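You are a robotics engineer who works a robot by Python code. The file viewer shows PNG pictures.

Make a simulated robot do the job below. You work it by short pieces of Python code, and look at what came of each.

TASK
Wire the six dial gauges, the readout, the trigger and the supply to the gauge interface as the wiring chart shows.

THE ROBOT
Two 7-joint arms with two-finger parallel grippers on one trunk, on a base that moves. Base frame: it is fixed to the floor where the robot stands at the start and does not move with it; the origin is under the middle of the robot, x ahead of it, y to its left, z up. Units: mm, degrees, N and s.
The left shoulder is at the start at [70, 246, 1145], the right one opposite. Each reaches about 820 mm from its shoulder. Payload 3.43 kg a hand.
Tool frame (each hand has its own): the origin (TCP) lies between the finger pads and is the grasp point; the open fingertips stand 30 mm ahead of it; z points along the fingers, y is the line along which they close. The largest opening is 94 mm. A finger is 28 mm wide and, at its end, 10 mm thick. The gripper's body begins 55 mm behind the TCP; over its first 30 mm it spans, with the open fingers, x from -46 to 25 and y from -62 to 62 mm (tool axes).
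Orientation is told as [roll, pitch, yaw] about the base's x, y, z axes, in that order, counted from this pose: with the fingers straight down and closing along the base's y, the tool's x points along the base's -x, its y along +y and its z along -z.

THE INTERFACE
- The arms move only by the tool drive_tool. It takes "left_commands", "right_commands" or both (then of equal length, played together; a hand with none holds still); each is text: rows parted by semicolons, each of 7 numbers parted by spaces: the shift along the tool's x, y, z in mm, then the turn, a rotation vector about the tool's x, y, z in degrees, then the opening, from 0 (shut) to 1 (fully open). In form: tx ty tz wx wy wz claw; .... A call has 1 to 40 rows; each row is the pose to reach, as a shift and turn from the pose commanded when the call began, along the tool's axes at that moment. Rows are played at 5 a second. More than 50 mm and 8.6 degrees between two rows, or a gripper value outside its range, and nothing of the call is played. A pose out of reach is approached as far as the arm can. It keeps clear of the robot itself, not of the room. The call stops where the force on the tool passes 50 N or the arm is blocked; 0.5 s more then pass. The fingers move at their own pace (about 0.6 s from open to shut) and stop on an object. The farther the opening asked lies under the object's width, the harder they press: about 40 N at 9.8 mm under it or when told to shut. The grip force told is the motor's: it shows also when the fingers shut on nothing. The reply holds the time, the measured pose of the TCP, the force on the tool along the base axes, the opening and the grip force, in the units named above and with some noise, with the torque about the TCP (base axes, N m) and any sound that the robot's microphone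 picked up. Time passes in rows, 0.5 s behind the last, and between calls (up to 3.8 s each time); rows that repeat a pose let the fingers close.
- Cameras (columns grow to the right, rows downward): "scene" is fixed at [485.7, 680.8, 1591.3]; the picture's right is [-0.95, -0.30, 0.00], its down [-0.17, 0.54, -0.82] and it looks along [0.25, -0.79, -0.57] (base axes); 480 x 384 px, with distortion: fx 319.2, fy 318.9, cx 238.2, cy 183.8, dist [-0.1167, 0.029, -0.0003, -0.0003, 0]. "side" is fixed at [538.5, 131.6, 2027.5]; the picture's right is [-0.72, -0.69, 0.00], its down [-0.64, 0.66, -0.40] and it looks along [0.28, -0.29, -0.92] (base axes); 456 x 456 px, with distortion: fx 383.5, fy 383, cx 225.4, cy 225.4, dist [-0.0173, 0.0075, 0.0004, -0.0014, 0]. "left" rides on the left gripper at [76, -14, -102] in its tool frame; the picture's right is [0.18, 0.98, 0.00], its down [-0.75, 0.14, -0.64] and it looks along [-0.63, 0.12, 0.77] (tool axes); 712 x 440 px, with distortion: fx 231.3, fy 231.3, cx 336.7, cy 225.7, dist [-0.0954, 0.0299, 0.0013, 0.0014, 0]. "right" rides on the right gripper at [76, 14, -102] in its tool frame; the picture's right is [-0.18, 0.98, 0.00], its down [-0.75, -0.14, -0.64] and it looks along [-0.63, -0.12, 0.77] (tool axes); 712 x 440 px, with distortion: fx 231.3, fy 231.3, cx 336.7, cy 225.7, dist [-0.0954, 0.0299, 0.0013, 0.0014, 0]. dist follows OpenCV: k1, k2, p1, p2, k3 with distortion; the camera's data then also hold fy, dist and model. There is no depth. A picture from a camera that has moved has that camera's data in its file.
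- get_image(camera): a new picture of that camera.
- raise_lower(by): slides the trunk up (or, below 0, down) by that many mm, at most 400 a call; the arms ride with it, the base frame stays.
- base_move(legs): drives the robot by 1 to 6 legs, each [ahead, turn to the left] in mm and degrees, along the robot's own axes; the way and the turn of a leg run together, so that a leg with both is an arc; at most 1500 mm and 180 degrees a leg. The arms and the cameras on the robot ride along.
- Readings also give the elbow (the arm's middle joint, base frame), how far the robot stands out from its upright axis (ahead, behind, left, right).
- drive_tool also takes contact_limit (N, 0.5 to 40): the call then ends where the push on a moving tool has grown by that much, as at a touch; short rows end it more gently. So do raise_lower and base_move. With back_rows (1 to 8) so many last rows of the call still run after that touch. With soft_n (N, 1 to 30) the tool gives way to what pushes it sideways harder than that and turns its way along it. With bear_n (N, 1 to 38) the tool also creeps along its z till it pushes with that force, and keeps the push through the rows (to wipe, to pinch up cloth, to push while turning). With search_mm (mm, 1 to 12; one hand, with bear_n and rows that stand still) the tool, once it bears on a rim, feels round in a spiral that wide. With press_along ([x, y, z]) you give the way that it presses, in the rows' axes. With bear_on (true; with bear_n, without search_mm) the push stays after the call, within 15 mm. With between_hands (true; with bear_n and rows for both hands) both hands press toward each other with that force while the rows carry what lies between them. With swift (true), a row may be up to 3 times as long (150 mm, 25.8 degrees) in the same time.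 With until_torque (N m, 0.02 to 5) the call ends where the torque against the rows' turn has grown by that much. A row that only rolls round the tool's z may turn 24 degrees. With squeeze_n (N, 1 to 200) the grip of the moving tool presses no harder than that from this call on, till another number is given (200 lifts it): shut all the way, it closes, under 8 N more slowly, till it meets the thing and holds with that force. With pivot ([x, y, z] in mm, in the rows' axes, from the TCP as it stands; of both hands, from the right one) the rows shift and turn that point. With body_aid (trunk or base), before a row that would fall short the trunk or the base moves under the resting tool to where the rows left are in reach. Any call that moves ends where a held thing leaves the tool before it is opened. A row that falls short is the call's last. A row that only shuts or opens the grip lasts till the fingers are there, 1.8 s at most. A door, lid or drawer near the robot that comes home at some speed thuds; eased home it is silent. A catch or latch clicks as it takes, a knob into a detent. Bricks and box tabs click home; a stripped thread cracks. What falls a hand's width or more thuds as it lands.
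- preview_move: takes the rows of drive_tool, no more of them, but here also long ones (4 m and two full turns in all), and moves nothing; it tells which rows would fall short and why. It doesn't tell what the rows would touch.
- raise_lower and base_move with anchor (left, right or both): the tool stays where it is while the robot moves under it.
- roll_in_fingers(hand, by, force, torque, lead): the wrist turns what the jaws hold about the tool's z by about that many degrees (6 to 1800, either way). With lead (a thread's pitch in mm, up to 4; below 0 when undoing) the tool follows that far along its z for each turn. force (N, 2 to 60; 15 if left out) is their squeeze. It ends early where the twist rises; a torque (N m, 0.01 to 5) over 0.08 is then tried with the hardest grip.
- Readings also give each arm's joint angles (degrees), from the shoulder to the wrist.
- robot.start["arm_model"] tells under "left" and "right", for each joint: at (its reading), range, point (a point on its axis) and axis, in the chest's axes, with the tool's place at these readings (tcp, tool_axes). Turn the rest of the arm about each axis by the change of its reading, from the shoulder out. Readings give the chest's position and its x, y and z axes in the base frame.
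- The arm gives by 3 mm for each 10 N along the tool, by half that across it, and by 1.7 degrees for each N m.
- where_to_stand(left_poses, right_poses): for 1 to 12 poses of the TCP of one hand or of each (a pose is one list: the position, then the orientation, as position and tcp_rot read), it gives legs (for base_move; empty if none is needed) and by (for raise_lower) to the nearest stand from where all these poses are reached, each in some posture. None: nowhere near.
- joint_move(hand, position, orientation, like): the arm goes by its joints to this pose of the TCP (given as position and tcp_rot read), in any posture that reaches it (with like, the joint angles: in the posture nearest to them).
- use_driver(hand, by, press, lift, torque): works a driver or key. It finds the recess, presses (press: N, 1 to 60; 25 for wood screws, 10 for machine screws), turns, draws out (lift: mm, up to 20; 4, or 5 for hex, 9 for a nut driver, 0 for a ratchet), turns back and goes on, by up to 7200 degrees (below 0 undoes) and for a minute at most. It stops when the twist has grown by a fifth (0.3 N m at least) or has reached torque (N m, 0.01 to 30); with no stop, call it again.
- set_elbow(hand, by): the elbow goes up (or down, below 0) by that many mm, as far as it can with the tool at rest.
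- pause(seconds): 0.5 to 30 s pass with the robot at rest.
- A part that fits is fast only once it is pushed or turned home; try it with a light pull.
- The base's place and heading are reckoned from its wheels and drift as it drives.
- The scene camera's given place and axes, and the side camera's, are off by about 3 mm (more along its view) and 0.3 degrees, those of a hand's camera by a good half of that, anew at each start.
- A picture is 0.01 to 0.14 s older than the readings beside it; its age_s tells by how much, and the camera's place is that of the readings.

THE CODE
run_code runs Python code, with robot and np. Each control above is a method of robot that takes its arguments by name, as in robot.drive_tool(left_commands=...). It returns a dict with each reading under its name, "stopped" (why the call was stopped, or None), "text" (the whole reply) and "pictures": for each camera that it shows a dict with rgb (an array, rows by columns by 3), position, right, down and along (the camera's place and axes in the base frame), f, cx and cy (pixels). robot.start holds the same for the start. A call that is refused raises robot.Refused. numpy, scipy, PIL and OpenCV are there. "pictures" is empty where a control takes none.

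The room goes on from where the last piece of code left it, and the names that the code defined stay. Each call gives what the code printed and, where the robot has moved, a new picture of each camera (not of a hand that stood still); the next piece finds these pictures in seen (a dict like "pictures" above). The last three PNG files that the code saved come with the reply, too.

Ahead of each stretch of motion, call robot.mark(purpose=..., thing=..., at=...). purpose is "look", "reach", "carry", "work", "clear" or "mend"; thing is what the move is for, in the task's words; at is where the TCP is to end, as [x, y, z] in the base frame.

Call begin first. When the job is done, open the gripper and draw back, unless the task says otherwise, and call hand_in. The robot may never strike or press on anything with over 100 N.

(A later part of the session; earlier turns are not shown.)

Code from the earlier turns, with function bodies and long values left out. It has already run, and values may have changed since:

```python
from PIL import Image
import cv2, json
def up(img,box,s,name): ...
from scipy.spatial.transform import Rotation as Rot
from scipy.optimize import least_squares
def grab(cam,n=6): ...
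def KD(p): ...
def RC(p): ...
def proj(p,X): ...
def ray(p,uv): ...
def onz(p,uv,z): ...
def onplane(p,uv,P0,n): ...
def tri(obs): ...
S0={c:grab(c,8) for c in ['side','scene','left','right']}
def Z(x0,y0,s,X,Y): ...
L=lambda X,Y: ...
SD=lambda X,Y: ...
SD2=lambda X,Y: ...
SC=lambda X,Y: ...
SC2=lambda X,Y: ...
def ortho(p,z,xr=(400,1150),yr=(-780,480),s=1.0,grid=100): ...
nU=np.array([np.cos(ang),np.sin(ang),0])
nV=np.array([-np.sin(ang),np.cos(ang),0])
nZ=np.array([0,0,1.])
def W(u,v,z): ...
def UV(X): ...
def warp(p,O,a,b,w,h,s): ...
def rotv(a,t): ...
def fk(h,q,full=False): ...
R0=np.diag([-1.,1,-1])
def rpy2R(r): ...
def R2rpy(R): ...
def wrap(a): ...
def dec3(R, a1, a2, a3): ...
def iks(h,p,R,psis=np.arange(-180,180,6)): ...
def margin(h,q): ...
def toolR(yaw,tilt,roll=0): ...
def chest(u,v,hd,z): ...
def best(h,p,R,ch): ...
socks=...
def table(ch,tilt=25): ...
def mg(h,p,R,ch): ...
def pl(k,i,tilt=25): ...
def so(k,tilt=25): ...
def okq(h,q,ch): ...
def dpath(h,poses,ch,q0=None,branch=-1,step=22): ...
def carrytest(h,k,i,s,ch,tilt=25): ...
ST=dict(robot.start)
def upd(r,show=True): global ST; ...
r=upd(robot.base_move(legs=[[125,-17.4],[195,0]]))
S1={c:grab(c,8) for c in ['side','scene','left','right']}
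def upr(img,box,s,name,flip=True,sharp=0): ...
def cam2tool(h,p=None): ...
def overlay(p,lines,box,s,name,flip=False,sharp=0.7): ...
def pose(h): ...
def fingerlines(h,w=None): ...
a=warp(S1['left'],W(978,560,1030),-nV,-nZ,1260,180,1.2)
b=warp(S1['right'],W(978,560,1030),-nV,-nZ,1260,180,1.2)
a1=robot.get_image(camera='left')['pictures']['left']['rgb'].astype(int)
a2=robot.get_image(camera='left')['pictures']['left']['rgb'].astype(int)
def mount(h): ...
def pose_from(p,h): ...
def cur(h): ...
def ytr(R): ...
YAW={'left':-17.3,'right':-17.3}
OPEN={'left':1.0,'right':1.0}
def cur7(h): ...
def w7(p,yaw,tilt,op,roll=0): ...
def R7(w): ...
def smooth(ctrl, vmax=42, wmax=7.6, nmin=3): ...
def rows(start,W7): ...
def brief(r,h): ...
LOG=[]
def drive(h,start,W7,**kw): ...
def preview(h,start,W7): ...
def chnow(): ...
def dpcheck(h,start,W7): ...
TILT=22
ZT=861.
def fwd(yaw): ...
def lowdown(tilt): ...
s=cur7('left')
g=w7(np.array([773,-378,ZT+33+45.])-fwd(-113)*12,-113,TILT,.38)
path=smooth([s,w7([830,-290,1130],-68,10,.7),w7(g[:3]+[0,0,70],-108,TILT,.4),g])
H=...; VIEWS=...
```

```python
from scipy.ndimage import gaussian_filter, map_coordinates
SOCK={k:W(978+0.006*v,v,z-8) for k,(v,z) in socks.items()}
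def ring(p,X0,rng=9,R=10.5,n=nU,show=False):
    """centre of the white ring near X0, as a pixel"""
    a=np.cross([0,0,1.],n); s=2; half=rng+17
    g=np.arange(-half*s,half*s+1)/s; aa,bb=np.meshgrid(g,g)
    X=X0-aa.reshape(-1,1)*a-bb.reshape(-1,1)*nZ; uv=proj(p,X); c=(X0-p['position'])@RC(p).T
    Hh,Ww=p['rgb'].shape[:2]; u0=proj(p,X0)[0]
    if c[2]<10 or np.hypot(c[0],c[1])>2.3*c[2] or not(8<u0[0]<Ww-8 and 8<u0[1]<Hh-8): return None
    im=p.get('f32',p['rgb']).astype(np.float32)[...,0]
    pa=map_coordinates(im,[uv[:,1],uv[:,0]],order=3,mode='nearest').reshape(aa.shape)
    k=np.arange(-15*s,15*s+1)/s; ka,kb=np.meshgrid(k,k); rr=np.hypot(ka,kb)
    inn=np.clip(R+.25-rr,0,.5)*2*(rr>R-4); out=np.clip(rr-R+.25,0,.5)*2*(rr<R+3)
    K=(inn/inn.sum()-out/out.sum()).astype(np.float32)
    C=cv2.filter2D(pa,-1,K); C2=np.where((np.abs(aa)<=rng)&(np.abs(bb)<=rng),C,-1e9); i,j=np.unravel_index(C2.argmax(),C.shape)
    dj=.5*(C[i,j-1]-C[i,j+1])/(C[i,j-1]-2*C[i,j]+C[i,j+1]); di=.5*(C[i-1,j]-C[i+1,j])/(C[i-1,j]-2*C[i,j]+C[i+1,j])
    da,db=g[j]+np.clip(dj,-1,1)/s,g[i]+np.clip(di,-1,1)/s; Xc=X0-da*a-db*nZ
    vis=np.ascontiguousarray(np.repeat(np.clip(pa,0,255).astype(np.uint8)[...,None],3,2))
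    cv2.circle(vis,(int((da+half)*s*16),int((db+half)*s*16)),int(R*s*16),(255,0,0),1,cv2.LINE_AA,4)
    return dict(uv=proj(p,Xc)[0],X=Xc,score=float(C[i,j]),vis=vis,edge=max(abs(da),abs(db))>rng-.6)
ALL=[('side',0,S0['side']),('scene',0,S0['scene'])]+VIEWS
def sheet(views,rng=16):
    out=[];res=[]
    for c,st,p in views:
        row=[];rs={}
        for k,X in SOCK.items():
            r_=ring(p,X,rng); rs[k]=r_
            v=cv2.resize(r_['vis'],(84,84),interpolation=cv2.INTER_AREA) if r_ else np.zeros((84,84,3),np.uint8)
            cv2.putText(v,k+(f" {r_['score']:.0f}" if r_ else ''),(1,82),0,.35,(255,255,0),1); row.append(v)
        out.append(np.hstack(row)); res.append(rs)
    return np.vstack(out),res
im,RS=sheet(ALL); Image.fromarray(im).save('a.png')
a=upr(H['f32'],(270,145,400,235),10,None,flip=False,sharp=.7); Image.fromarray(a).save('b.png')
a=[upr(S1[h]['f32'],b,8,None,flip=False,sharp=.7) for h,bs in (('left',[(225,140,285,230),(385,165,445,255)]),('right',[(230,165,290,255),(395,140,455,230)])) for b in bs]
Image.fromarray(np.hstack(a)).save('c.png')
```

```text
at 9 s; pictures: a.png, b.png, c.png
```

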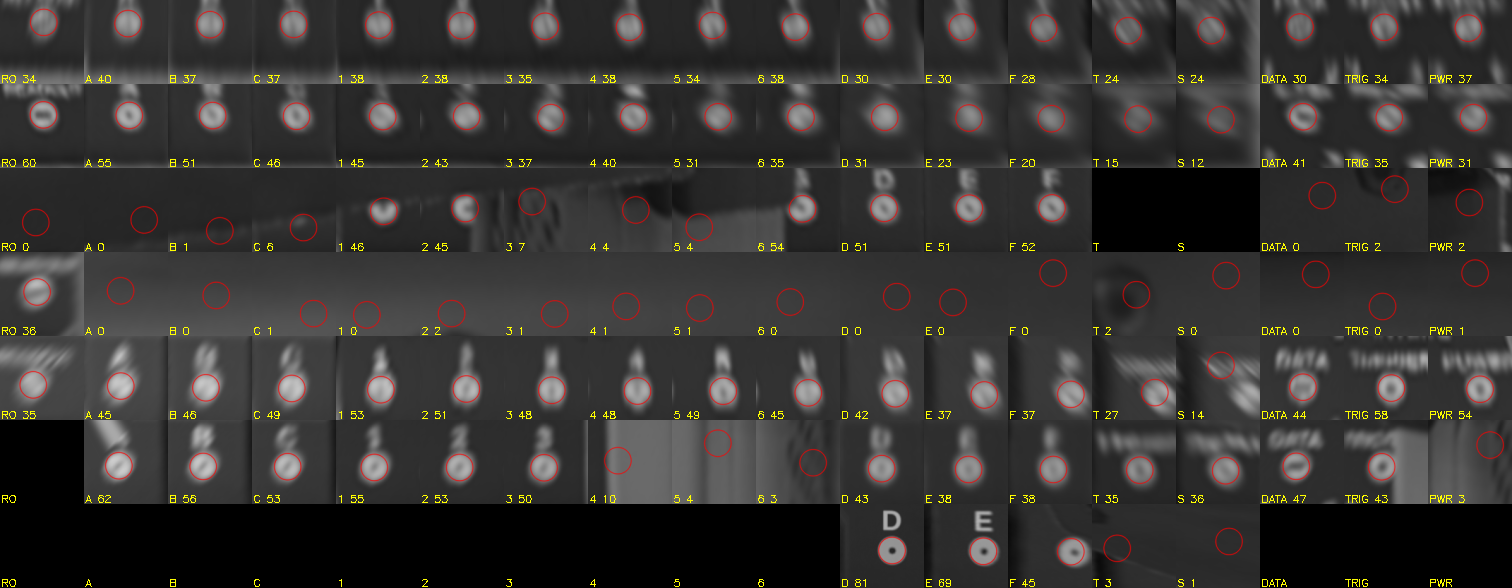

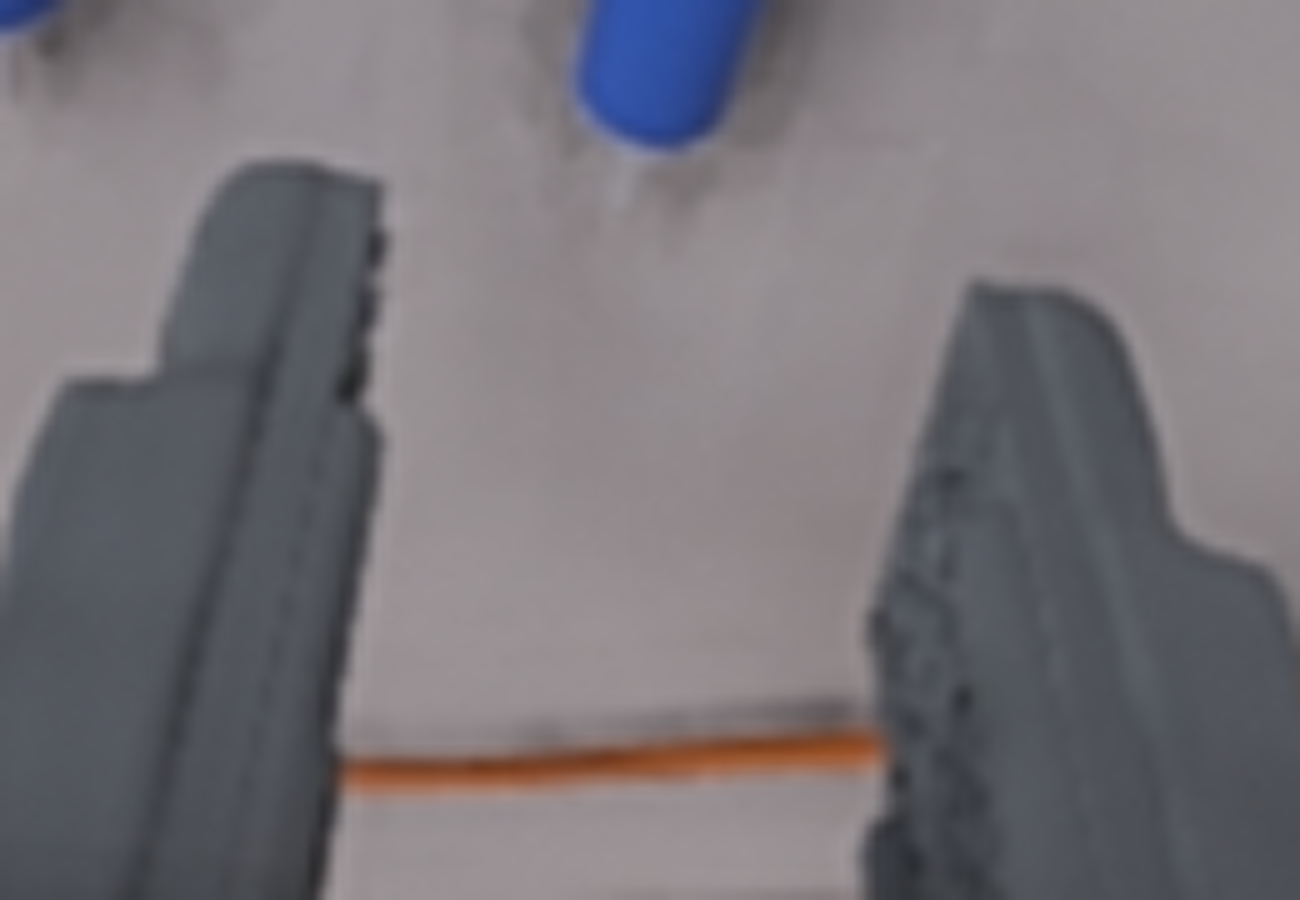

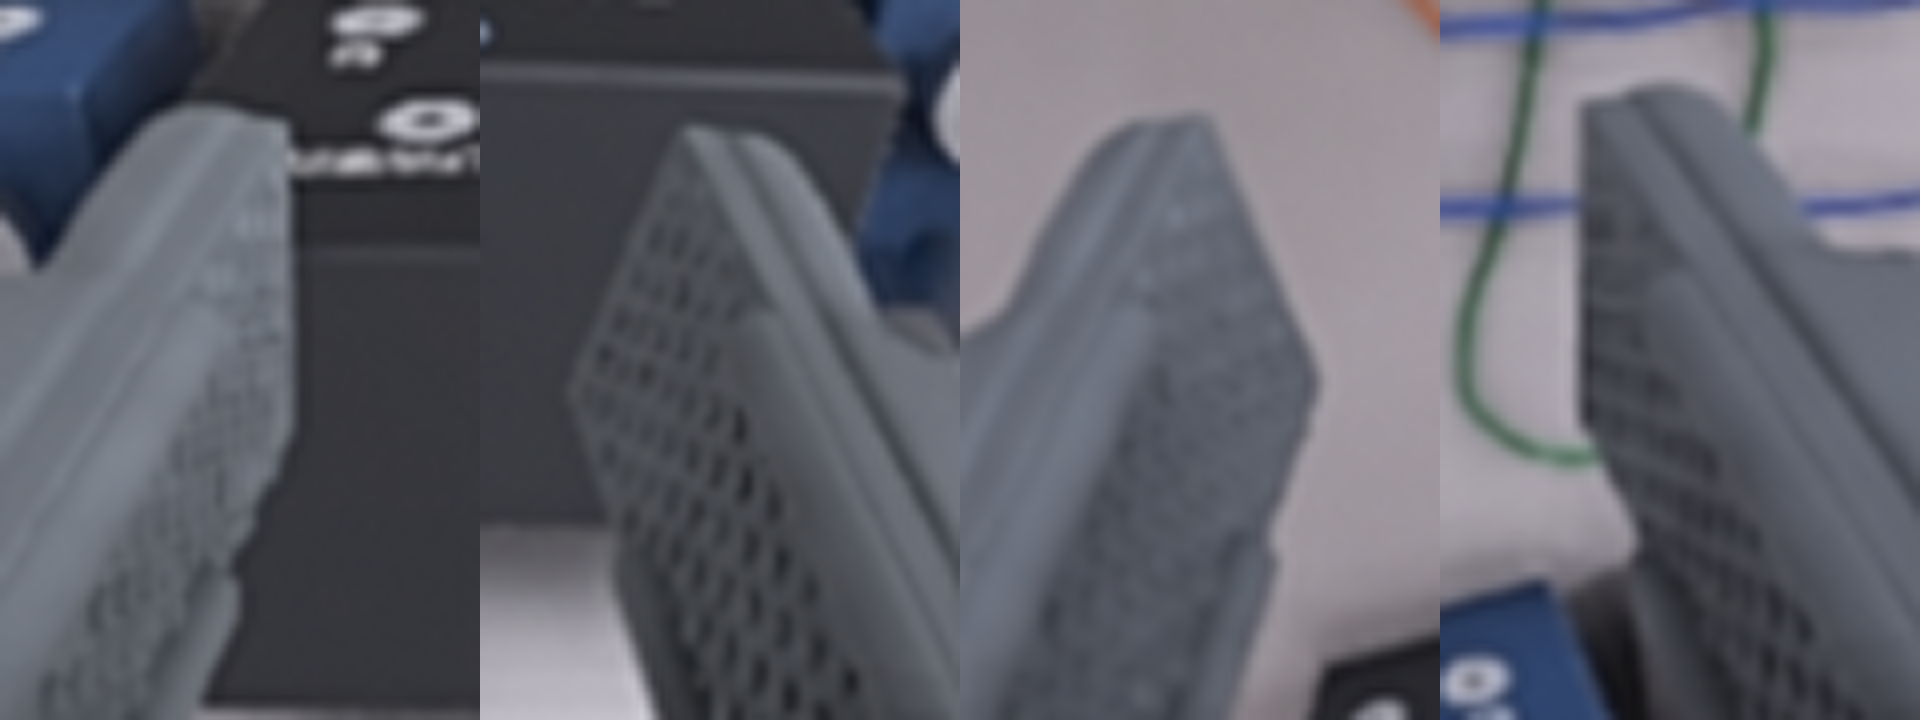

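```python
FO=[('left',(14,-46.9,30),Z(225,140,8,288,124)),('left',(-14,-46.9,30),Z(225,140,8,296,430)),('left',(14,46.9,30),Z(385,165,8,207,125)),('left',(-14,46.9,30),Z(385,165,8,86,398)),
('right',(14,-47,30),Z(230,165,8,250,115)),('right',(-14,-47,30),Z(230,165,8,362,382)),('right',(14,47,30),Z(395,140,8,142,102)),('right',(-14,47,30),Z(395,140,8,142,424)),
('left',(14,-17.9,30),Z(270,145,10,382,182)),('left',(14,17.9,30),Z(270,145,10,972,282)),('left',(-14,17.9,30),Z(270,145,10,868,618))]
OBS=[]  # (cam, stand, picture, {socket:(uv,sigma)})
bad={2:['1','2','6'],4:['S','T'],5:['TRIG'],6:['F']}
for i,((c,st,p),rs) in enumerate(zip(ALL,RS)):
    o={k:(v['uv'],.25 if v['score']>30 else .5) for k,v in rs.items() if v and v['score']>19 and k not in bad.get(i,[])}
    OBS.append((c,st,p,o))
SK=list(SOCK); STAND=1
def adj(p,d):
    q=dict(p); M=RC(p); q['position']=p['position']+M.T@d[:3]; M2=Rot.from_rotvec(np.radians(d[3:6])).as_matrix()@M
    q['right'],q['down'],q['along']=M2; return q
def toolcam(h):
    c,M=mount(h); q=dict(S1[h]); q['position']=c; q['right'],q['down'],q['along']=M; return q
CAL={}
def BA(verbose=True,extra=None):
    global SOCK,CAL,NRM,YAWP
    cams=['left','right','side','scene']; nv=len(OBS); ns=STAND
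    def unpack(x):
        d={c:x[6*i:6*i+6] for i,c in enumerate(cams)}; o=24
        pan=x[o:o+4];o+=4; vs=x[o:o+18];o+=18; so_=x[o:o+3*ns].reshape(ns,3);o+=3*ns; vd=x[o:o+6*nv].reshape(nv,6); o+=6*nv
        a=np.radians(-7.4+pan[1]); n=np.array([np.cos(a),np.sin(a),0]); l=np.array([-n[1],n[0],0])
        S={k:n*(978+pan[0])+l*(socks[k][0]+vs[i])+nZ*((902+pan[2]) if socks[k][1]<950 else (962+pan[3])) for i,k in enumerate(SK)}
        return d,pan,S,so_,vd,n,x[o:]
    def res(x):
        d,pan,S,so_,vd,n,fx=unpack(x); r=[]
        for c in cams: r+=list(d[c]/(np.array([1.2]*3+[.15]*3) if c in('left','right') else np.array([3,3,6,.3,.3,.3])))
        r+=list(x[28:46]/20)
        for i in range(ns):
            nx=so_[i+1] if i+1<ns else np.zeros(3); r+=list((so_[i]-nx)/[6,6,.6])
        r+=list(fx/.7)
        for (c,st,p,o),v in zip(OBS,vd):
            r+=list(v/([.35]*3+[.05]*3))
            if not o: continue
            X=np.array([S[k] for k in o])
            if st<ns: X=(X-[300,-75,0])@rotv(nZ,np.radians(so_[st][2])).T+[300,-75,0]+np.r_[so_[st][:2],0]
            e=(proj(adj(p,d[c]+v),X)-np.array([u for u,_ in o.values()]))/np.array([s for _,s in o.values()])[:,None]; r+=list(e.ravel())
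        for h,P_,uv in FO:
            P_=np.array(P_,float); P_=P_+[np.sign(P_[0])*fx[0],np.sign(P_[1])*fx[1],fx[2]*.4]
            r+=list((proj(adj(toolcam(h),d[h]),P_)[0]-uv)/.4)
        return np.array(r)
    sol=least_squares(res,np.zeros(24+4+18+3*ns+6*nv+3),loss='soft_l1',f_scale=2)
    d,pan,S,so_,vd,n,fx=unpack(sol.x); SOCK=S; CAL=d; NRM=n; YAWP=-7.4+pan[1]
    if verbose:
        sd=np.sqrt(np.diag(np.linalg.inv(sol.jac.T@sol.jac)))
        print('rms',np.sqrt(np.mean(sol.fun**2)),'pan',pan,'sd',sd[24:28],'stands',so_.ravel(),'finger',fx)
        for c in cams: print(c,d[c])
        print('left sd',sd[:6],'right sd',sd[6:12]); print('view',np.abs(vd).max(0)); print({k:round(float(np.cross(nZ,n)@S[k]),1) for k in S})
    return sol
sol=BA()
def cal(p,c): return adj(p,CAL[c])
def plugmodel(C,yaw,r=6,Lb=26,pin=14,rp=2,pitch=0):
    d=fwd(yaw)*np.cos(np.radians(pitch))+nZ*np.sin(np.radians(pitch)); l=np.cross(nZ,fwd(yaw)); u=np.cross(d,l); t=np.linspace(0,2*np.pi,30)[:,None]; circ=np.cos(t)*l+np.sin(t)*u
    return [(C-d*Lb+circ*r,(255,255,0)),(C+circ*r,(255,255,0)),(C+d*pin+circ*rp,(255,0,0)),(np.array([C-d*(Lb+12),C+d*pin]),(0,255,255))]
# plug height from two views of the same hand
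Hc=cal(H,'left'); L1=cal(S1['left'],'left'); R1=cal(S1['right'],'right')
def blob(p,X,col,rad=24):
    im=p['f32']; u=proj(p,X)[0]; 
    w={'blue':im[...,2]-(im[...,0]+im[...,1])/2,'orange':im[...,0]-im[...,2],'yellow':im[...,1]-im[...,2]}[col]
    return u
ims=[np.array(ortho(q,867,xr=(700,800),yr=(-420,-330),s=6,grid=10)) for q in (Hc,L1,R1)]
Image.fromarray(np.hstack(ims)).save('a.png')
ims=[np.array(ortho(q,867,xr=(560,660),yr=(-330,-240),s=6,grid=10)) for q in (Hc,cal(S0['left'],'left'),R1)]
Image.fromarray(np.hstack(ims)).save('b.png')
```

```text
rms 0.44798555213346486 pan [-4.61 -0.57  2.77  2.79] sd [0.72 0.08 0.76 0.81] stands [3.79 0.93 0.07] finger [-0.13  0.77 -0.04]
left [ 1.86  0.22 -0.54  0.03 -0.   -0.04]
right [-0.76  0.91  1.55  0.03 -0.05 -0.02]
side [ 1.01  0.15 -0.65  0.17 -0.08  0.03]
scene [ 0.45  1.48 -3.74  0.14 -0.02  0.12]
left sd [0.23 0.31 0.55 0.09 0.08 0.07] right sd [0.25 0.32 0.6  0.07 0.08 0.07]
view [0.13 0.23 0.18 0.02 0.02 0.01]
{'RO': 460.2, 'A': 350.3, 'B': 265.5, 'C': 180.7, '1': 86.0, '2': 36.0, '3': -13.8, '4': -63.8, '5': -113.8, '6': -163.8, 'D': -258.7, 'E': -343.2, 'F': -428.1, 'T': -513.0, 'S': -598.4, 'DATA': 61.2, 'TRIG': -38.9, 'PWR': -138.5}
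at 9 s; pictures: a.png, b.png
```

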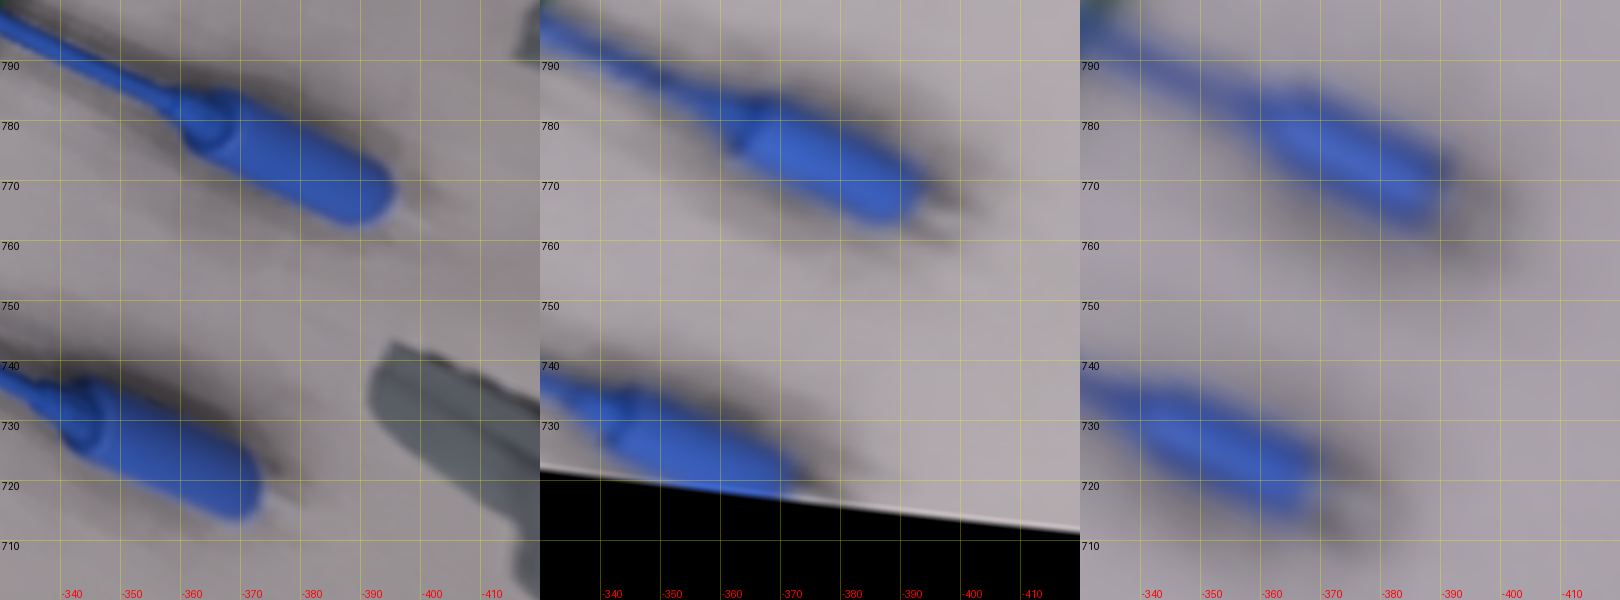

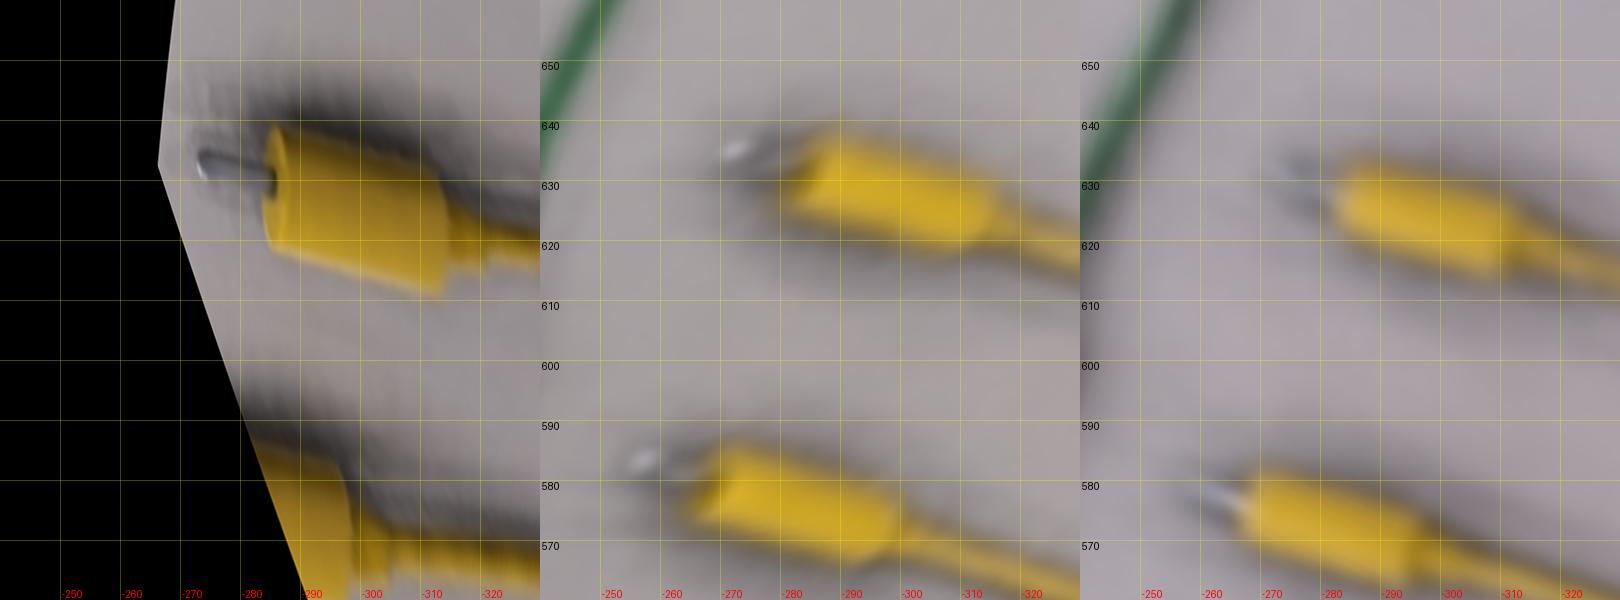

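```python
from scipy.optimize import minimize
ZT=860.2
def colmap(im,col):
    r,g,b=[im[...,i].astype(np.float32) for i in range(3)]; s=r+g+b+20
    return {'blue':(b-r)/s,'green':(g-(r+b)/2)/s,'red':(r-(g+b)/2)/s,'yellow':((r+g)/2-b)/s,'orange':(r-b)/s,'purple':((r+b)/2-g)/s,'teal':((g+b)/2-r)/s,'black':-s/600,'grey':(b-r)/s*4-s/1500}[col]
def colmap2(im,col):
    r,g,b=[im[...,i].astype(np.float32) for i in range(3)]
    return {'blue':b-r,'green':g-(r+b)/2,'red':r-(g+b)/2,'yellow':(r+g)/2-b,'orange':r-b,'purple':(r+b)/2-g,'teal':(g+b)/2-r}[col]
DIM={'g':dict(r=6,Lb=27.5,pin=13.5,rp=2)}
def solids(C,yaw,pitch,r,Lb):
    d=fwd(yaw)*np.cos(np.radians(pitch))+nZ*np.sin(np.radians(pitch)); l=np.cross(nZ,fwd(yaw)); u=np.cross(d,l); t=np.linspace(0,2*np.pi,24,endpoint=False)[:,None]; c=np.cos(t)*l+np.sin(t)*u
    return [np.vstack([C+c*(r-.6),C-d*.8+c*r,C-d*(Lb-.8)+c*r,C-d*Lb+c*(r-.6)]),np.vstack([C-d*Lb+c*3.6,C-d*(Lb+8)+c*2.4]),np.vstack([C-d*(Lb+8)+c*1.8,C-d*(Lb+16)+c*1.8])]
def fitplug(p,col,C0,yaw0,r=6,Lb=27.5,free=(0,1,3),search=10):
    C0=np.array(C0,float); uv=proj(p,np.vstack(solids(C0,yaw0,0,r+search,Lb+5)[:1]+[C0+fwd(yaw0)*search])); x0,y0=np.maximum(np.floor(uv.min(0)-3).astype(int),0); x1,y1=np.ceil(uv.max(0)+3).astype(int)
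    M=colmap(p['f32'],col)[y0:y1,x0:x1]; hi=np.percentile(M,96); lo=np.percentile(M,30); M=np.clip((M-lo)/(hi-lo)*1.25-.12,0,1); ss=6
    def rend(x):
        im=np.zeros((M.shape[0]*ss,M.shape[1]*ss),np.uint8)
        for S in solids(x[:3],x[3],x[4],x[5],x[6]):
            h=cv2.convexHull((((proj(p,S)-[x0,y0])+.5)*ss-.5).astype(np.float32)); cv2.fillConvexPoly(im,np.round(h*16).astype(np.int32),255,cv2.LINE_8,4)
        return cv2.GaussianBlur(cv2.resize(im.astype(np.float32)/255,M.shape[::-1],interpolation=cv2.INTER_AREA),(0,0),.7)
    X0=np.r_[C0,yaw0,0,r,Lb]; free=list(free); sc=np.array([1,1,1,3,3,.5,1.])[free]
    def f(v):
        x=X0.copy(); x[free]+=v*sc; return ((rend(x)-M)**2).sum()
    bs=min(((f(np.r_[a,b,np.zeros(len(free)-2)]),a,b) for a in np.arange(-search,search+1,2.5) for b in np.arange(-search,search+1,2.5)))
    v=np.r_[bs[1:],np.zeros(len(free)-2)]
    for it in range(2): v=minimize(f,v,method='Nelder-Mead',options=dict(initial_simplex=v+np.vstack([np.zeros(len(v)),np.eye(len(v))*1.2]),xatol=.03,fatol=.003)).x
    x=X0.copy(); x[free]+=v*sc; return x
def showplug(p,x,name,half=50,s=8,pin=13.5,rp=2,extra=[]):
    u=proj(p,x[:3]-fwd(x[3])*12)[0]; Hh,Ww=p['rgb'].shape[:2]; b=(max(0,int(u[0]-half)),max(0,int(u[1]-half)),min(Ww,int(u[0]+half)),min(Hh,int(u[1]+half)))
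    return overlay(p,plugmodel(x[:3],x[3],x[5],x[6],pin,rp,x[4])+extra,b,s,name,flip=True)
x=fitplug(Hc,'blue',[769,-389,ZT+6],-113,free=(0,1,3,5,6)); print(x); a=showplug(Hc,x,None,35,9)
x2=fitplug(Hc,'yellow',[629,-285,ZT+6],77,free=(0,1,3,5,6)); print(x2); b=showplug(Hc,x2,'b.png',60,8)
x3=fitplug(Hc,'blue',[720,-367,ZT+6],-113,free=(0,1,3,5,6)); print(x3); 
Image.fromarray(np.hstack([a,showplug(Hc,x3,None,35,9)])).save('a.png')
for q in (L1,R1): print(fitplug(q,'blue',x[:3],-113,search=5))
print(fitplug(R1,'yellow',x2[:3],77,search=5))
```

```text
[ 767.5  -390.38  866.2  -115.98    0.      5.77   30.44]
[ 628.26 -285.72  866.2    75.88    0.      6.16   28.26]
[ 719.36 -369.1   866.2  -114.21    0.      5.82   29.44]
[ 767.34 -389.94  866.2  -116.07    0.      6.     27.5 ]
[ 767.78 -388.58  866.2  -115.78    0.      6.     27.5 ]
[ 627.2  -285.51  866.2    74.94    0.      6.     27.5 ]
at 9 s; pictures: b.png, a.png
```

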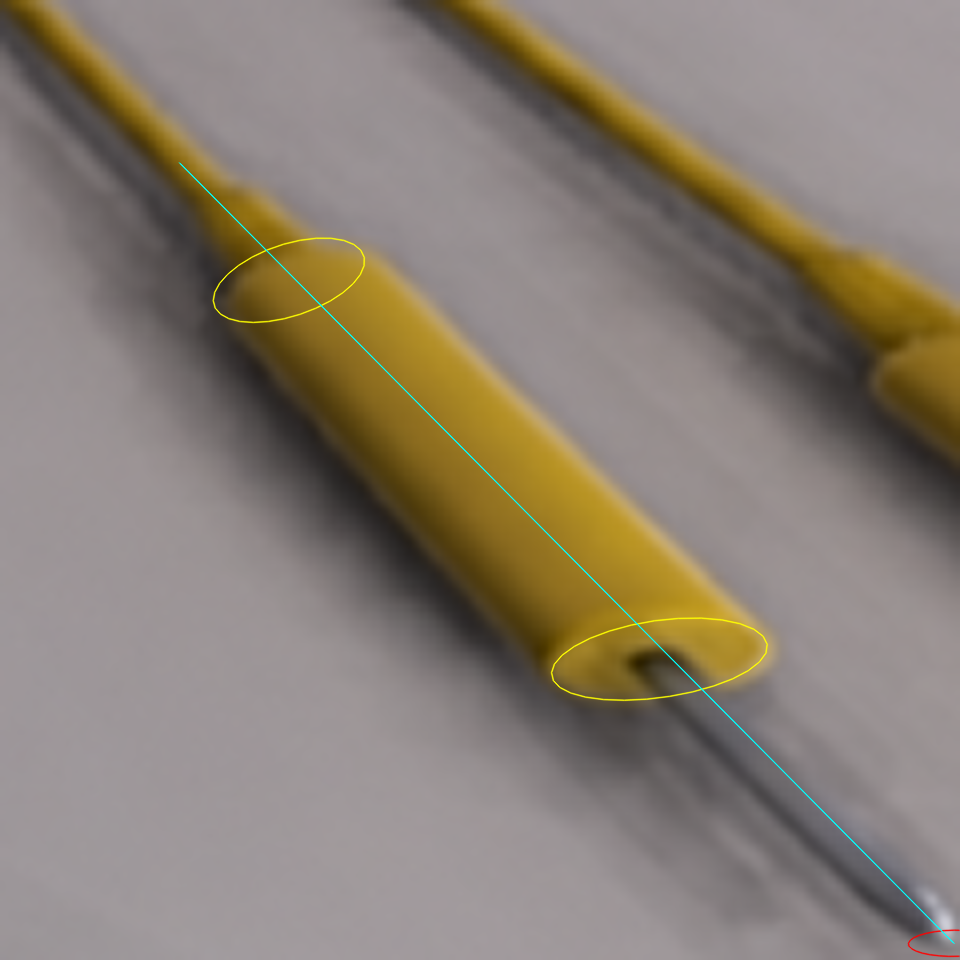

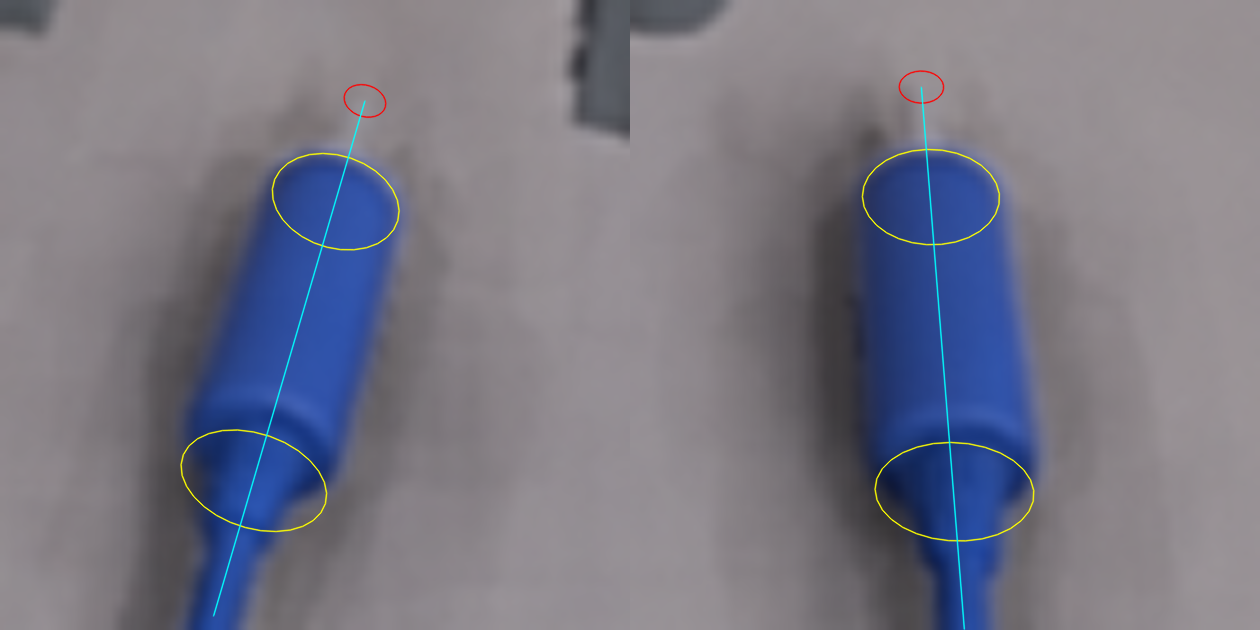

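```python
FRONT=26.5
s=cur7('left'); yaw=-115.5; G=np.r_[np.array([767.5,-390.2])-fwd(yaw)[:2]*FRONT,ZT+lowdown(TILT)]
print(G)
path=np.array([w7(G+[0,0,dz],yaw,TILT,op) for dz,op in [(30,.36),(18,.33),(9,.3),(5,.29),(3,.28),(1.5,.28),(0,.28),(-1.5,.28),(-3,.28)]])
robot.mark(purpose='reach',thing='blue lead, first plug',at=[float(v) for v in G])
r=drive('left',s,path,contact_limit=3); print(cur7('left'))
H2=grab('left',6); Hc=cal(H2,'left')
x=fitplug(Hc,'blue',[767.5,-390.2,ZT+6],yaw,Lb=28,search=3); print(x); showplug(Hc,x,'a.png',60,8,extra=fingerlines('left'));
```

```text
[ 778.91 -366.28  893.26]
t=12.7 stop=stopped in row 9 (left hand): the force on the tool changed by as much as was asked; the commanded pose now lies on the row's line, as far along as the tool got pos=[781.4, -367.0, 892.7] rot=[0.1, -22.4, -115.6] F=[0.1, 0.6, 0.2] T=[0.04, -0.02, 0.0] w=25.8 g=0.3 q=[91.2, -16.0, 41.9, 46.0, -13.8, -53.0, -48.7] el=[678.6, -38.2, 1226.9] chest=[305.1, -75.5, 1243.8]
   >> left joints allow a turn about the tool's z of: [140.0, -230.0] | stopped in row 9 (left hand): the force on the tool changed by as much as was asked; the commanded pose now lies on the row's line, as far along as the tool got
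[ 780.92 -365.58  893.53 -115.32   22.27    0.04    0.28]
[ 768.23 -389.66  866.2  -115.86    0.      6.     28.  ]
at 13 s; pictures: scene, left, side, a.png
```

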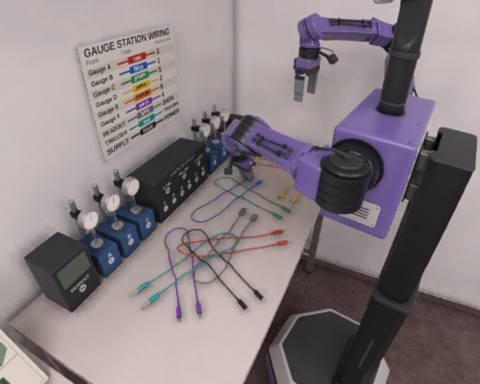

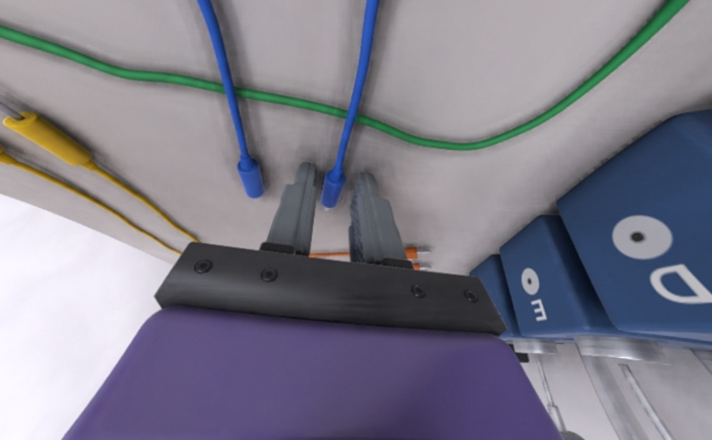

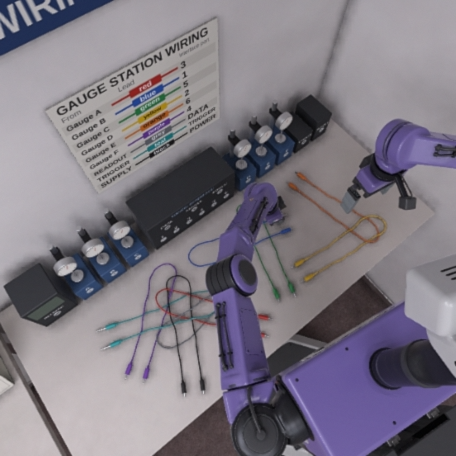

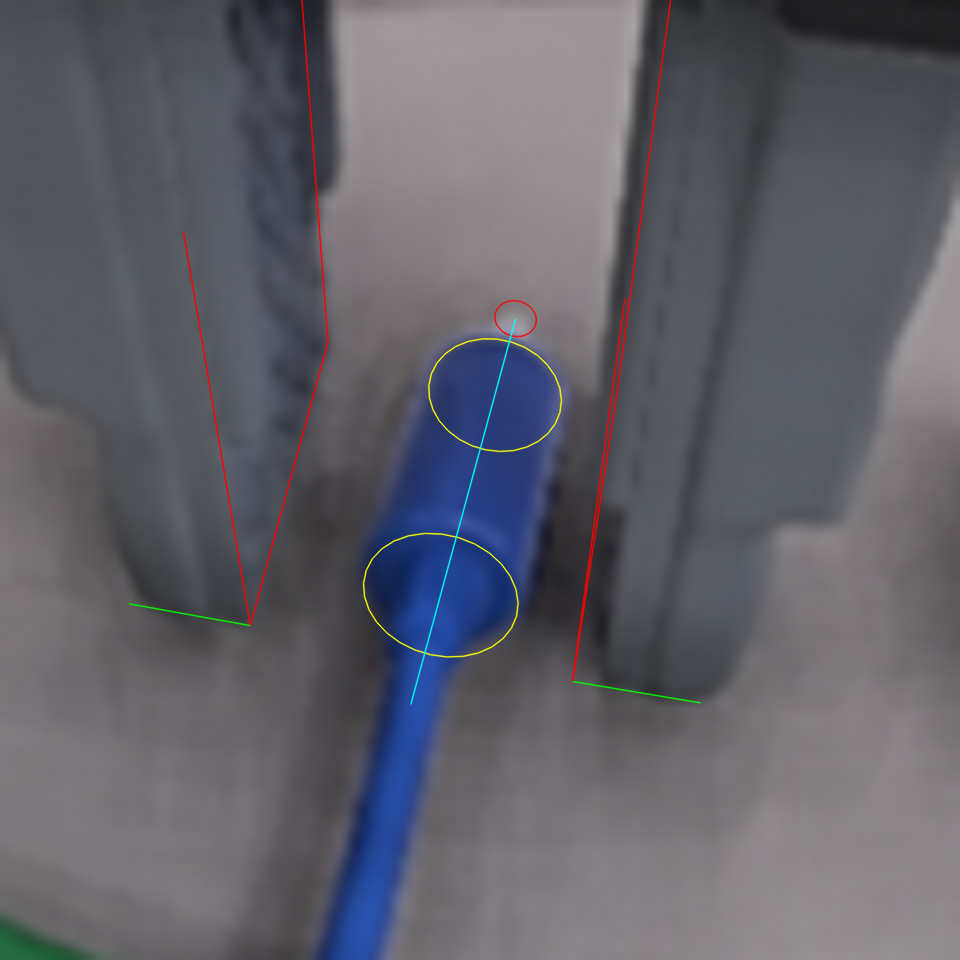

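```python
def fkw(h,rr):
    c,Rc=np.array(rr['chest position']),np.array(rr['chest axes']).T; p,R=fk(h,rr[h+'_joint angles']); return Rc@p+c,ytr(Rc@R)
print(r['pictures'].keys())
for nm,p in (('reply',r['pictures'].get('left')),('H2',H2),('seen',seen['left']),('now',robot.get_image(camera='left')['pictures']['left'])):
    if p: t,R=pose_from(p,'left'); print(nm,t,np.array(ytr(R)))
print('fk',fkw('left',r),r['left_position'])
for h,w,rr in LOG: print('right',rr['right_position'],rr['right_tcp_rot'],fkw('right',rr)[0], 'left',rr['left_position'],fkw('left',rr)[0])
print(cur7('right')); print(r['text'])
```

```text
dict_keys([])
H2 [ 780.92 -365.58  893.53] [-115.32   22.27    0.04]
seen [ 780.92 -365.58  893.53] [-115.32   22.27    0.04]
now [ 780.92 -365.58  893.53] [-115.32   22.27    0.04]
fk (array([ 780.3 , -364.81,  892.45]), (np.float64(-115.43786216488574), np.float64(22.346142305193467), np.float64(0.040213119332757806))) [781.4, -367.0, 892.7]
right [586.0, -392.7, 1256.7] [0.0, 0.0, -17.3] [ 586.91 -391.84 1256.73] left [778.4, -368.4, 937.4] [ 777.82 -367.39  936.71]
right [585.8, -392.6, 1256.7] [0.1, 0.0, -17.3] [ 586.71 -391.64 1256.71] left [781.4, -367.0, 892.7] [ 780.3  -364.81  892.45]
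[ 587.71 -391.81 1258.15  -17.3    -0.03    0.06    1.  ]
time: 12.7
left_position: [781.4, -367.0, 892.7]
left_tcp_rot: [0.1, -22.4, -115.6]
left_contact_force: [0.1, 0.6, 0.2]
left_wrist_torque: [0.04, -0.02, 0.0]
left_gripper_width: 25.8
left_grasp_force: 0.3
left_joint angles: [91.2, -16.0, 41.9, 46.0, -13.8, -53.0, -48.7]
left_elbow: [678.6, -38.2, 1226.9]
right_position: [585.8, -392.6, 1256.7]
right_tcp_rot: [0.1, 0.0, -17.3]
right_contact_force: [-0.6, -0.3, -0.3]
right_wrist_torque: [0.04, 0.01, 0.01]
right_gripper_width: 94.0
right_grasp_force: 0.2
right_joint angles: [162.3, 55.2, 48.7, 121.8, -11.1, -112.9, 89.9]
right_elbow: [301.7, -567.6, 1414.1]
left joints allow a turn about the tool's z of: [140.0, -230.0]
trunk travel left (down, up): [-824.0, 16.0]
robot x, y, heading: [304.7, -75.5, -17.3]
stands out: [611.0, 272.0, 313.0, 549.0]
chest position: [305.1, -75.5, 1243.8]
chest axes: [[0.9549, -0.2968, 0.0], [0.2968, 0.9549, 0.0002], [-0.0001, -0.0002, 1.0]]
stopped in row 9 (left hand): the force on the tool changed by as much as was asked; the commanded pose now lies on the row's line, as far along as the tool got
at 13 s; pictures: none, as the robot has not moved
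```

```python
def setpose(p,h,t,R):
    c,M=mount(h); q=dict(p); q['position']=t+R@c; q['right'],q['down'],q['along']=M@R.T; return q
def cur(h): return pose(h)
def look(h,n=6):
    p=grab(h,n); t,R=pose(h); t2,R2=pose_from(p,h)
    Rm=R@Rot.from_rotvec(.4*Rot.from_matrix(R.T@R2).as_rotvec()).as_matrix()
    q=setpose(p,h,t+.15*(t2-t),Rm); q['dcam']=t2-t; q['tcp']=(t+.15*(t2-t),Rm); return q
def repose(i,t,rpy): 
    c,st,p,o=OBS[i]; OBS[i]=(c,st,setpose(p,c,np.array(t,float),rpy2R(rpy)),o)
repose(2,[573.45,84.05,1240.5],[0,.08,.08]); repose(3,[363.9,-218.8,1256.8],[0,-.08,0])
repose(4,[876.4,-165.4,1241.2],[-.03,0.02,-17.28]); repose(5,[585.9,-392.6,1256.7],[.05,-.03,-17.3]); repose(6,[778.35,-368.4,937.3],[-.03,-22,-113.3])
H2=look('left'); 
def addobs(p,h,keys,rng=6,minscore=40):
    o={};vis=[]
    for k in keys:
        r_=ring(cal(p,h),SOCK[k],rng,n=NRM)
        if r_: 
            vis.append(r_['vis']); d=r_['X']-SOCK[k]; print(k,'score %.0f dv %.2f dz %.2f'%(r_['score'],d@np.cross(nZ,NRM),d[2]),end='; ')
            if r_['score']>minscore and not r_['edge']: o[k]=(r_['uv'],.35)
    print(); OBS.append((h,STAND,p,o)); return vis
addobs(H2,'left',['D','E']); BA(); ZT=859.8
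robot.mark(purpose='reach',thing='blue lead, first plug',at=ST['left_position'])
s=cur7('left'); w=s.copy(); w[6]=0
r=drive('left',s,[w,w,w])
def intool(p,h):
    """the picture with a pose in a frame where the hand has yaw 0, its present tilt, TCP at the origin"""
    return cal(setpose(p,h,np.zeros(3),toolR(0,TILT)),h)
def fingers0(w): 
    R=toolR(0,TILT); return [(np.array([[14,s*w/2,-20],[14,s*w/2,30],[-14,s*w/2,30],[-14,s*w/2,-20]])@R.T,(255,0,0)) for s in (1,-1)]
H3=look('left'); q=intool(H3,'left'); x=fitplug(q,'blue',[27,0,-27],0,Lb=28,search=2.5); print(x); showplug(q,x,'a.png',45,10,extra=fingers0(12));
```

```text
D score 95 dv -0.08 dz -0.28; E score 89 dv 0.25 dz -0.48; 
rms 0.4288313279661374 pan [-3.7  -0.53  1.73  1.61] sd [0.64 0.08 0.61 0.69] stands [5.24 1.88 0.1 ] finger [-0.17  0.66 -0.09]
left [ 1.64 -0.06 -0.16  0.11 -0.08  0.03]
right [-0.65  0.71  1.95  0.09 -0.05  0.03]
side [ 0.08  0.42  1.25  0.1  -0.05  0.07]
scene [-0.24  1.87 -1.89  0.14  0.06  0.14]
left sd [0.23 0.3  0.53 0.09 0.08 0.07] right sd [0.26 0.32 0.59 0.08 0.08 0.07]
view [0.16 0.17 0.11 0.03 0.04 0.02]
{'RO': 458.0, 'A': 348.5, 'B': 263.7, 'C': 178.8, '1': 84.1, '2': 34.2, '3': -15.6, '4': -65.5, '5': -115.5, '6': -165.5, 'D': -260.4, 'E': -345.3, 'F': -430.3, 'T': -515.2, 'S': -600.6, 'DATA': 59.4, 'TRIG': -40.5, 'PWR': -140.2}
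t=13.6 stop=None pos=[781.5, -367.1, 892.7] rot=[0.1, -22.4, -115.6] F=[0.8, 0.1, 1.0] T=[0.01, 0.0, 0.01] w=11.4 g=39.8 q=[91.2, -16.0, 41.9, 45.9, -13.8, -53.0, -48.7] el=[678.6, -38.2, 1226.9] chest=[305.2, -75.5, 1243.9]
   >> left joints allow a turn about the tool's z of: [140.0, -230.0]
[ 25.42   1.9  -27.     3.76   0.     6.    28.  ]
at 14 s; pictures: scene, left, side, a.png
```

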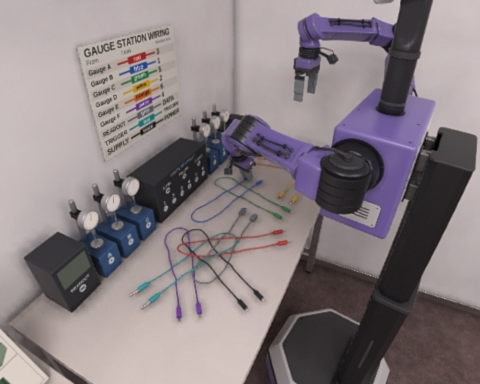

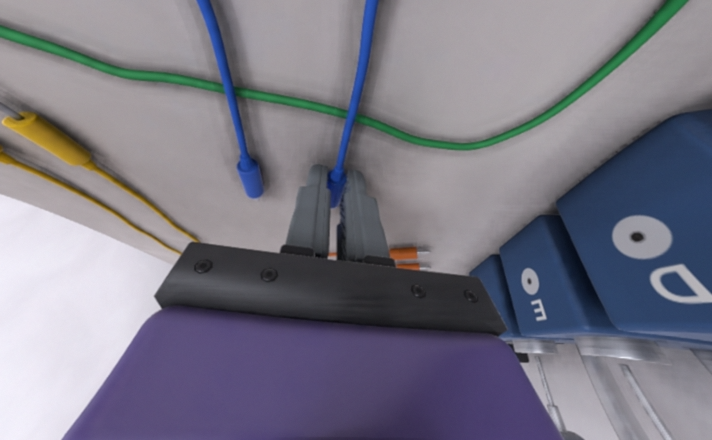

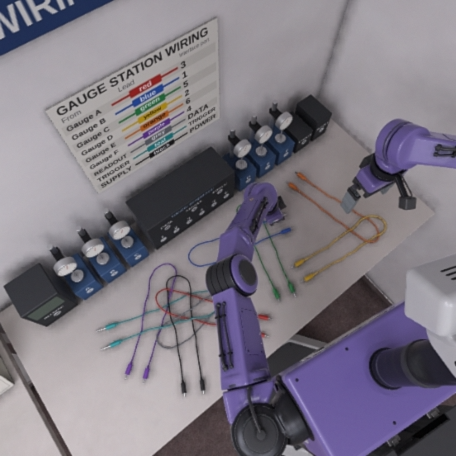

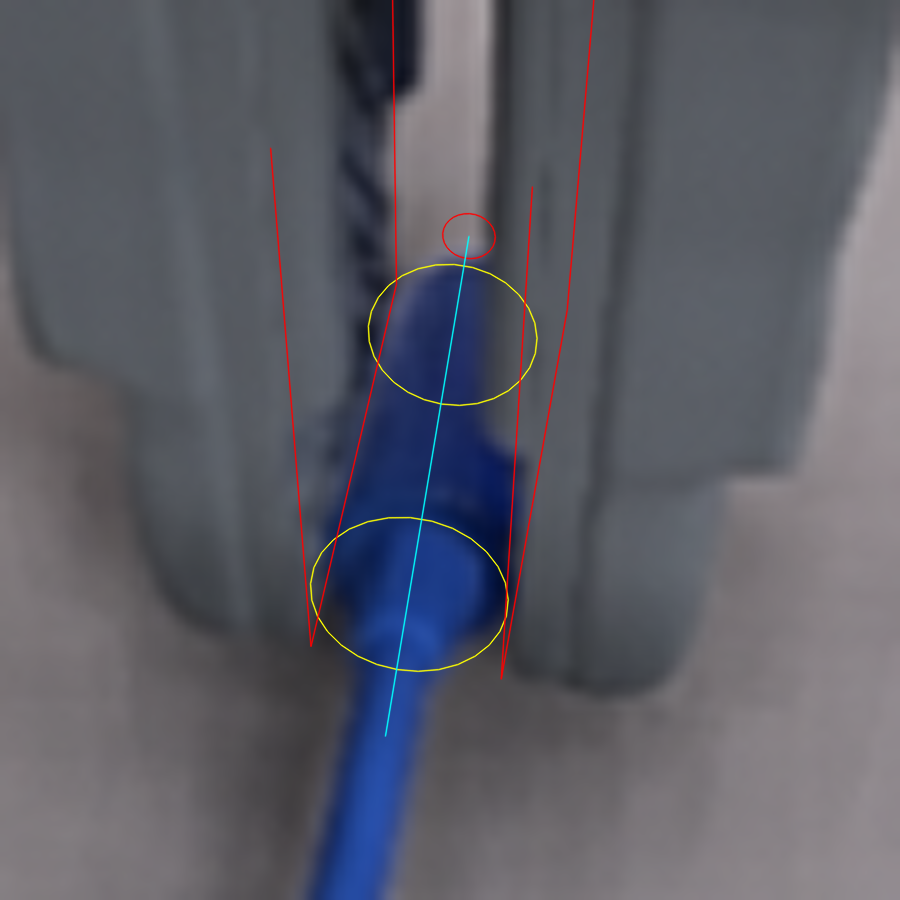

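```python
HELD={}
def lat(): return np.cross(nZ,NRM)
def front_of(k,gap,h):
    g=HELD[h]; return w7(SOCK[k]-NRM*(g['front']+g['pin']+gap)+nZ*g['down']-lat()*g.get('side',0),YAWP+g.get('dyaw',0),g['tilt'],0)
def near(w,ref):
    w=w.copy(); w[3]=ref+wrap(w[3]-ref); return w
HELD['left']=dict(front=27.5,pin=14,down=26.9,tilt=22.4)
s=cur7('left'); s[6]=0; e=front_of('B',12,'left')
ctrl=[s,w7(s[:3]+[0,5,70],s[3]+3,22.4,0),w7(W(850,-120,1010),-75,22.4,0),w7(W(870,200,990),-15,22.4,0),w7(e[:3]-NRM*35+[0,0,8],e[3],22.4,0),e]
path=smooth(ctrl,vmax=36)
if preview('left',s,path):
    robot.mark(purpose='carry',thing='blue lead plug to gauge B',at=[float(v) for v in front_of('B',-14,'left')[:3]])
    r=drive('left',s,path); print(cur7('left')-e)
    H=look('left'); vis=addobs(H,'left',['RO','A','C','1','2','DATA']); print(H['dcam'])
    Image.fromarray(np.hstack(vis)).save('b.png')
    q=intool(H,'left'); showplug(q,np.array([27.5,0,-26.9,0,0,6,28]),'a.png',45,10,extra=fingers0(12))
```

```text
preview 22 rows: every row is in reach
t=18.4 stop=None pos=[944.9, 136.2, 934.1] rot=[0.2, -22.5, -8.0] F=[0.1, -0.1, -0.1] T=[-0.02, 0.0, 0.03] w=11.4 g=40.1 q=[128.7, 18.2, -8.7, 99.7, -2.1, -5.6, -6.3] el=[693.5, 161.0, 1396.3] chest=[305.2, -75.5, 1243.9]
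   >> left joints allow a turn about the tool's z of: [230.0, -240.0]
[-3.48  2.17  3.47  0.01  0.1   0.18  0.  ]
RO score 115 dv 0.56 dz 1.88; A score 117 dv 0.91 dz 1.98; C score 101 dv 2.08 dz 2.15; 1 score 103 dv 2.67 dz 2.24; 2 score 104 dv 3.17 dz 2.29; 
[-0.14  0.58  0.36]
at 19 s; pictures: scene, left, side, b.png, a.png
```

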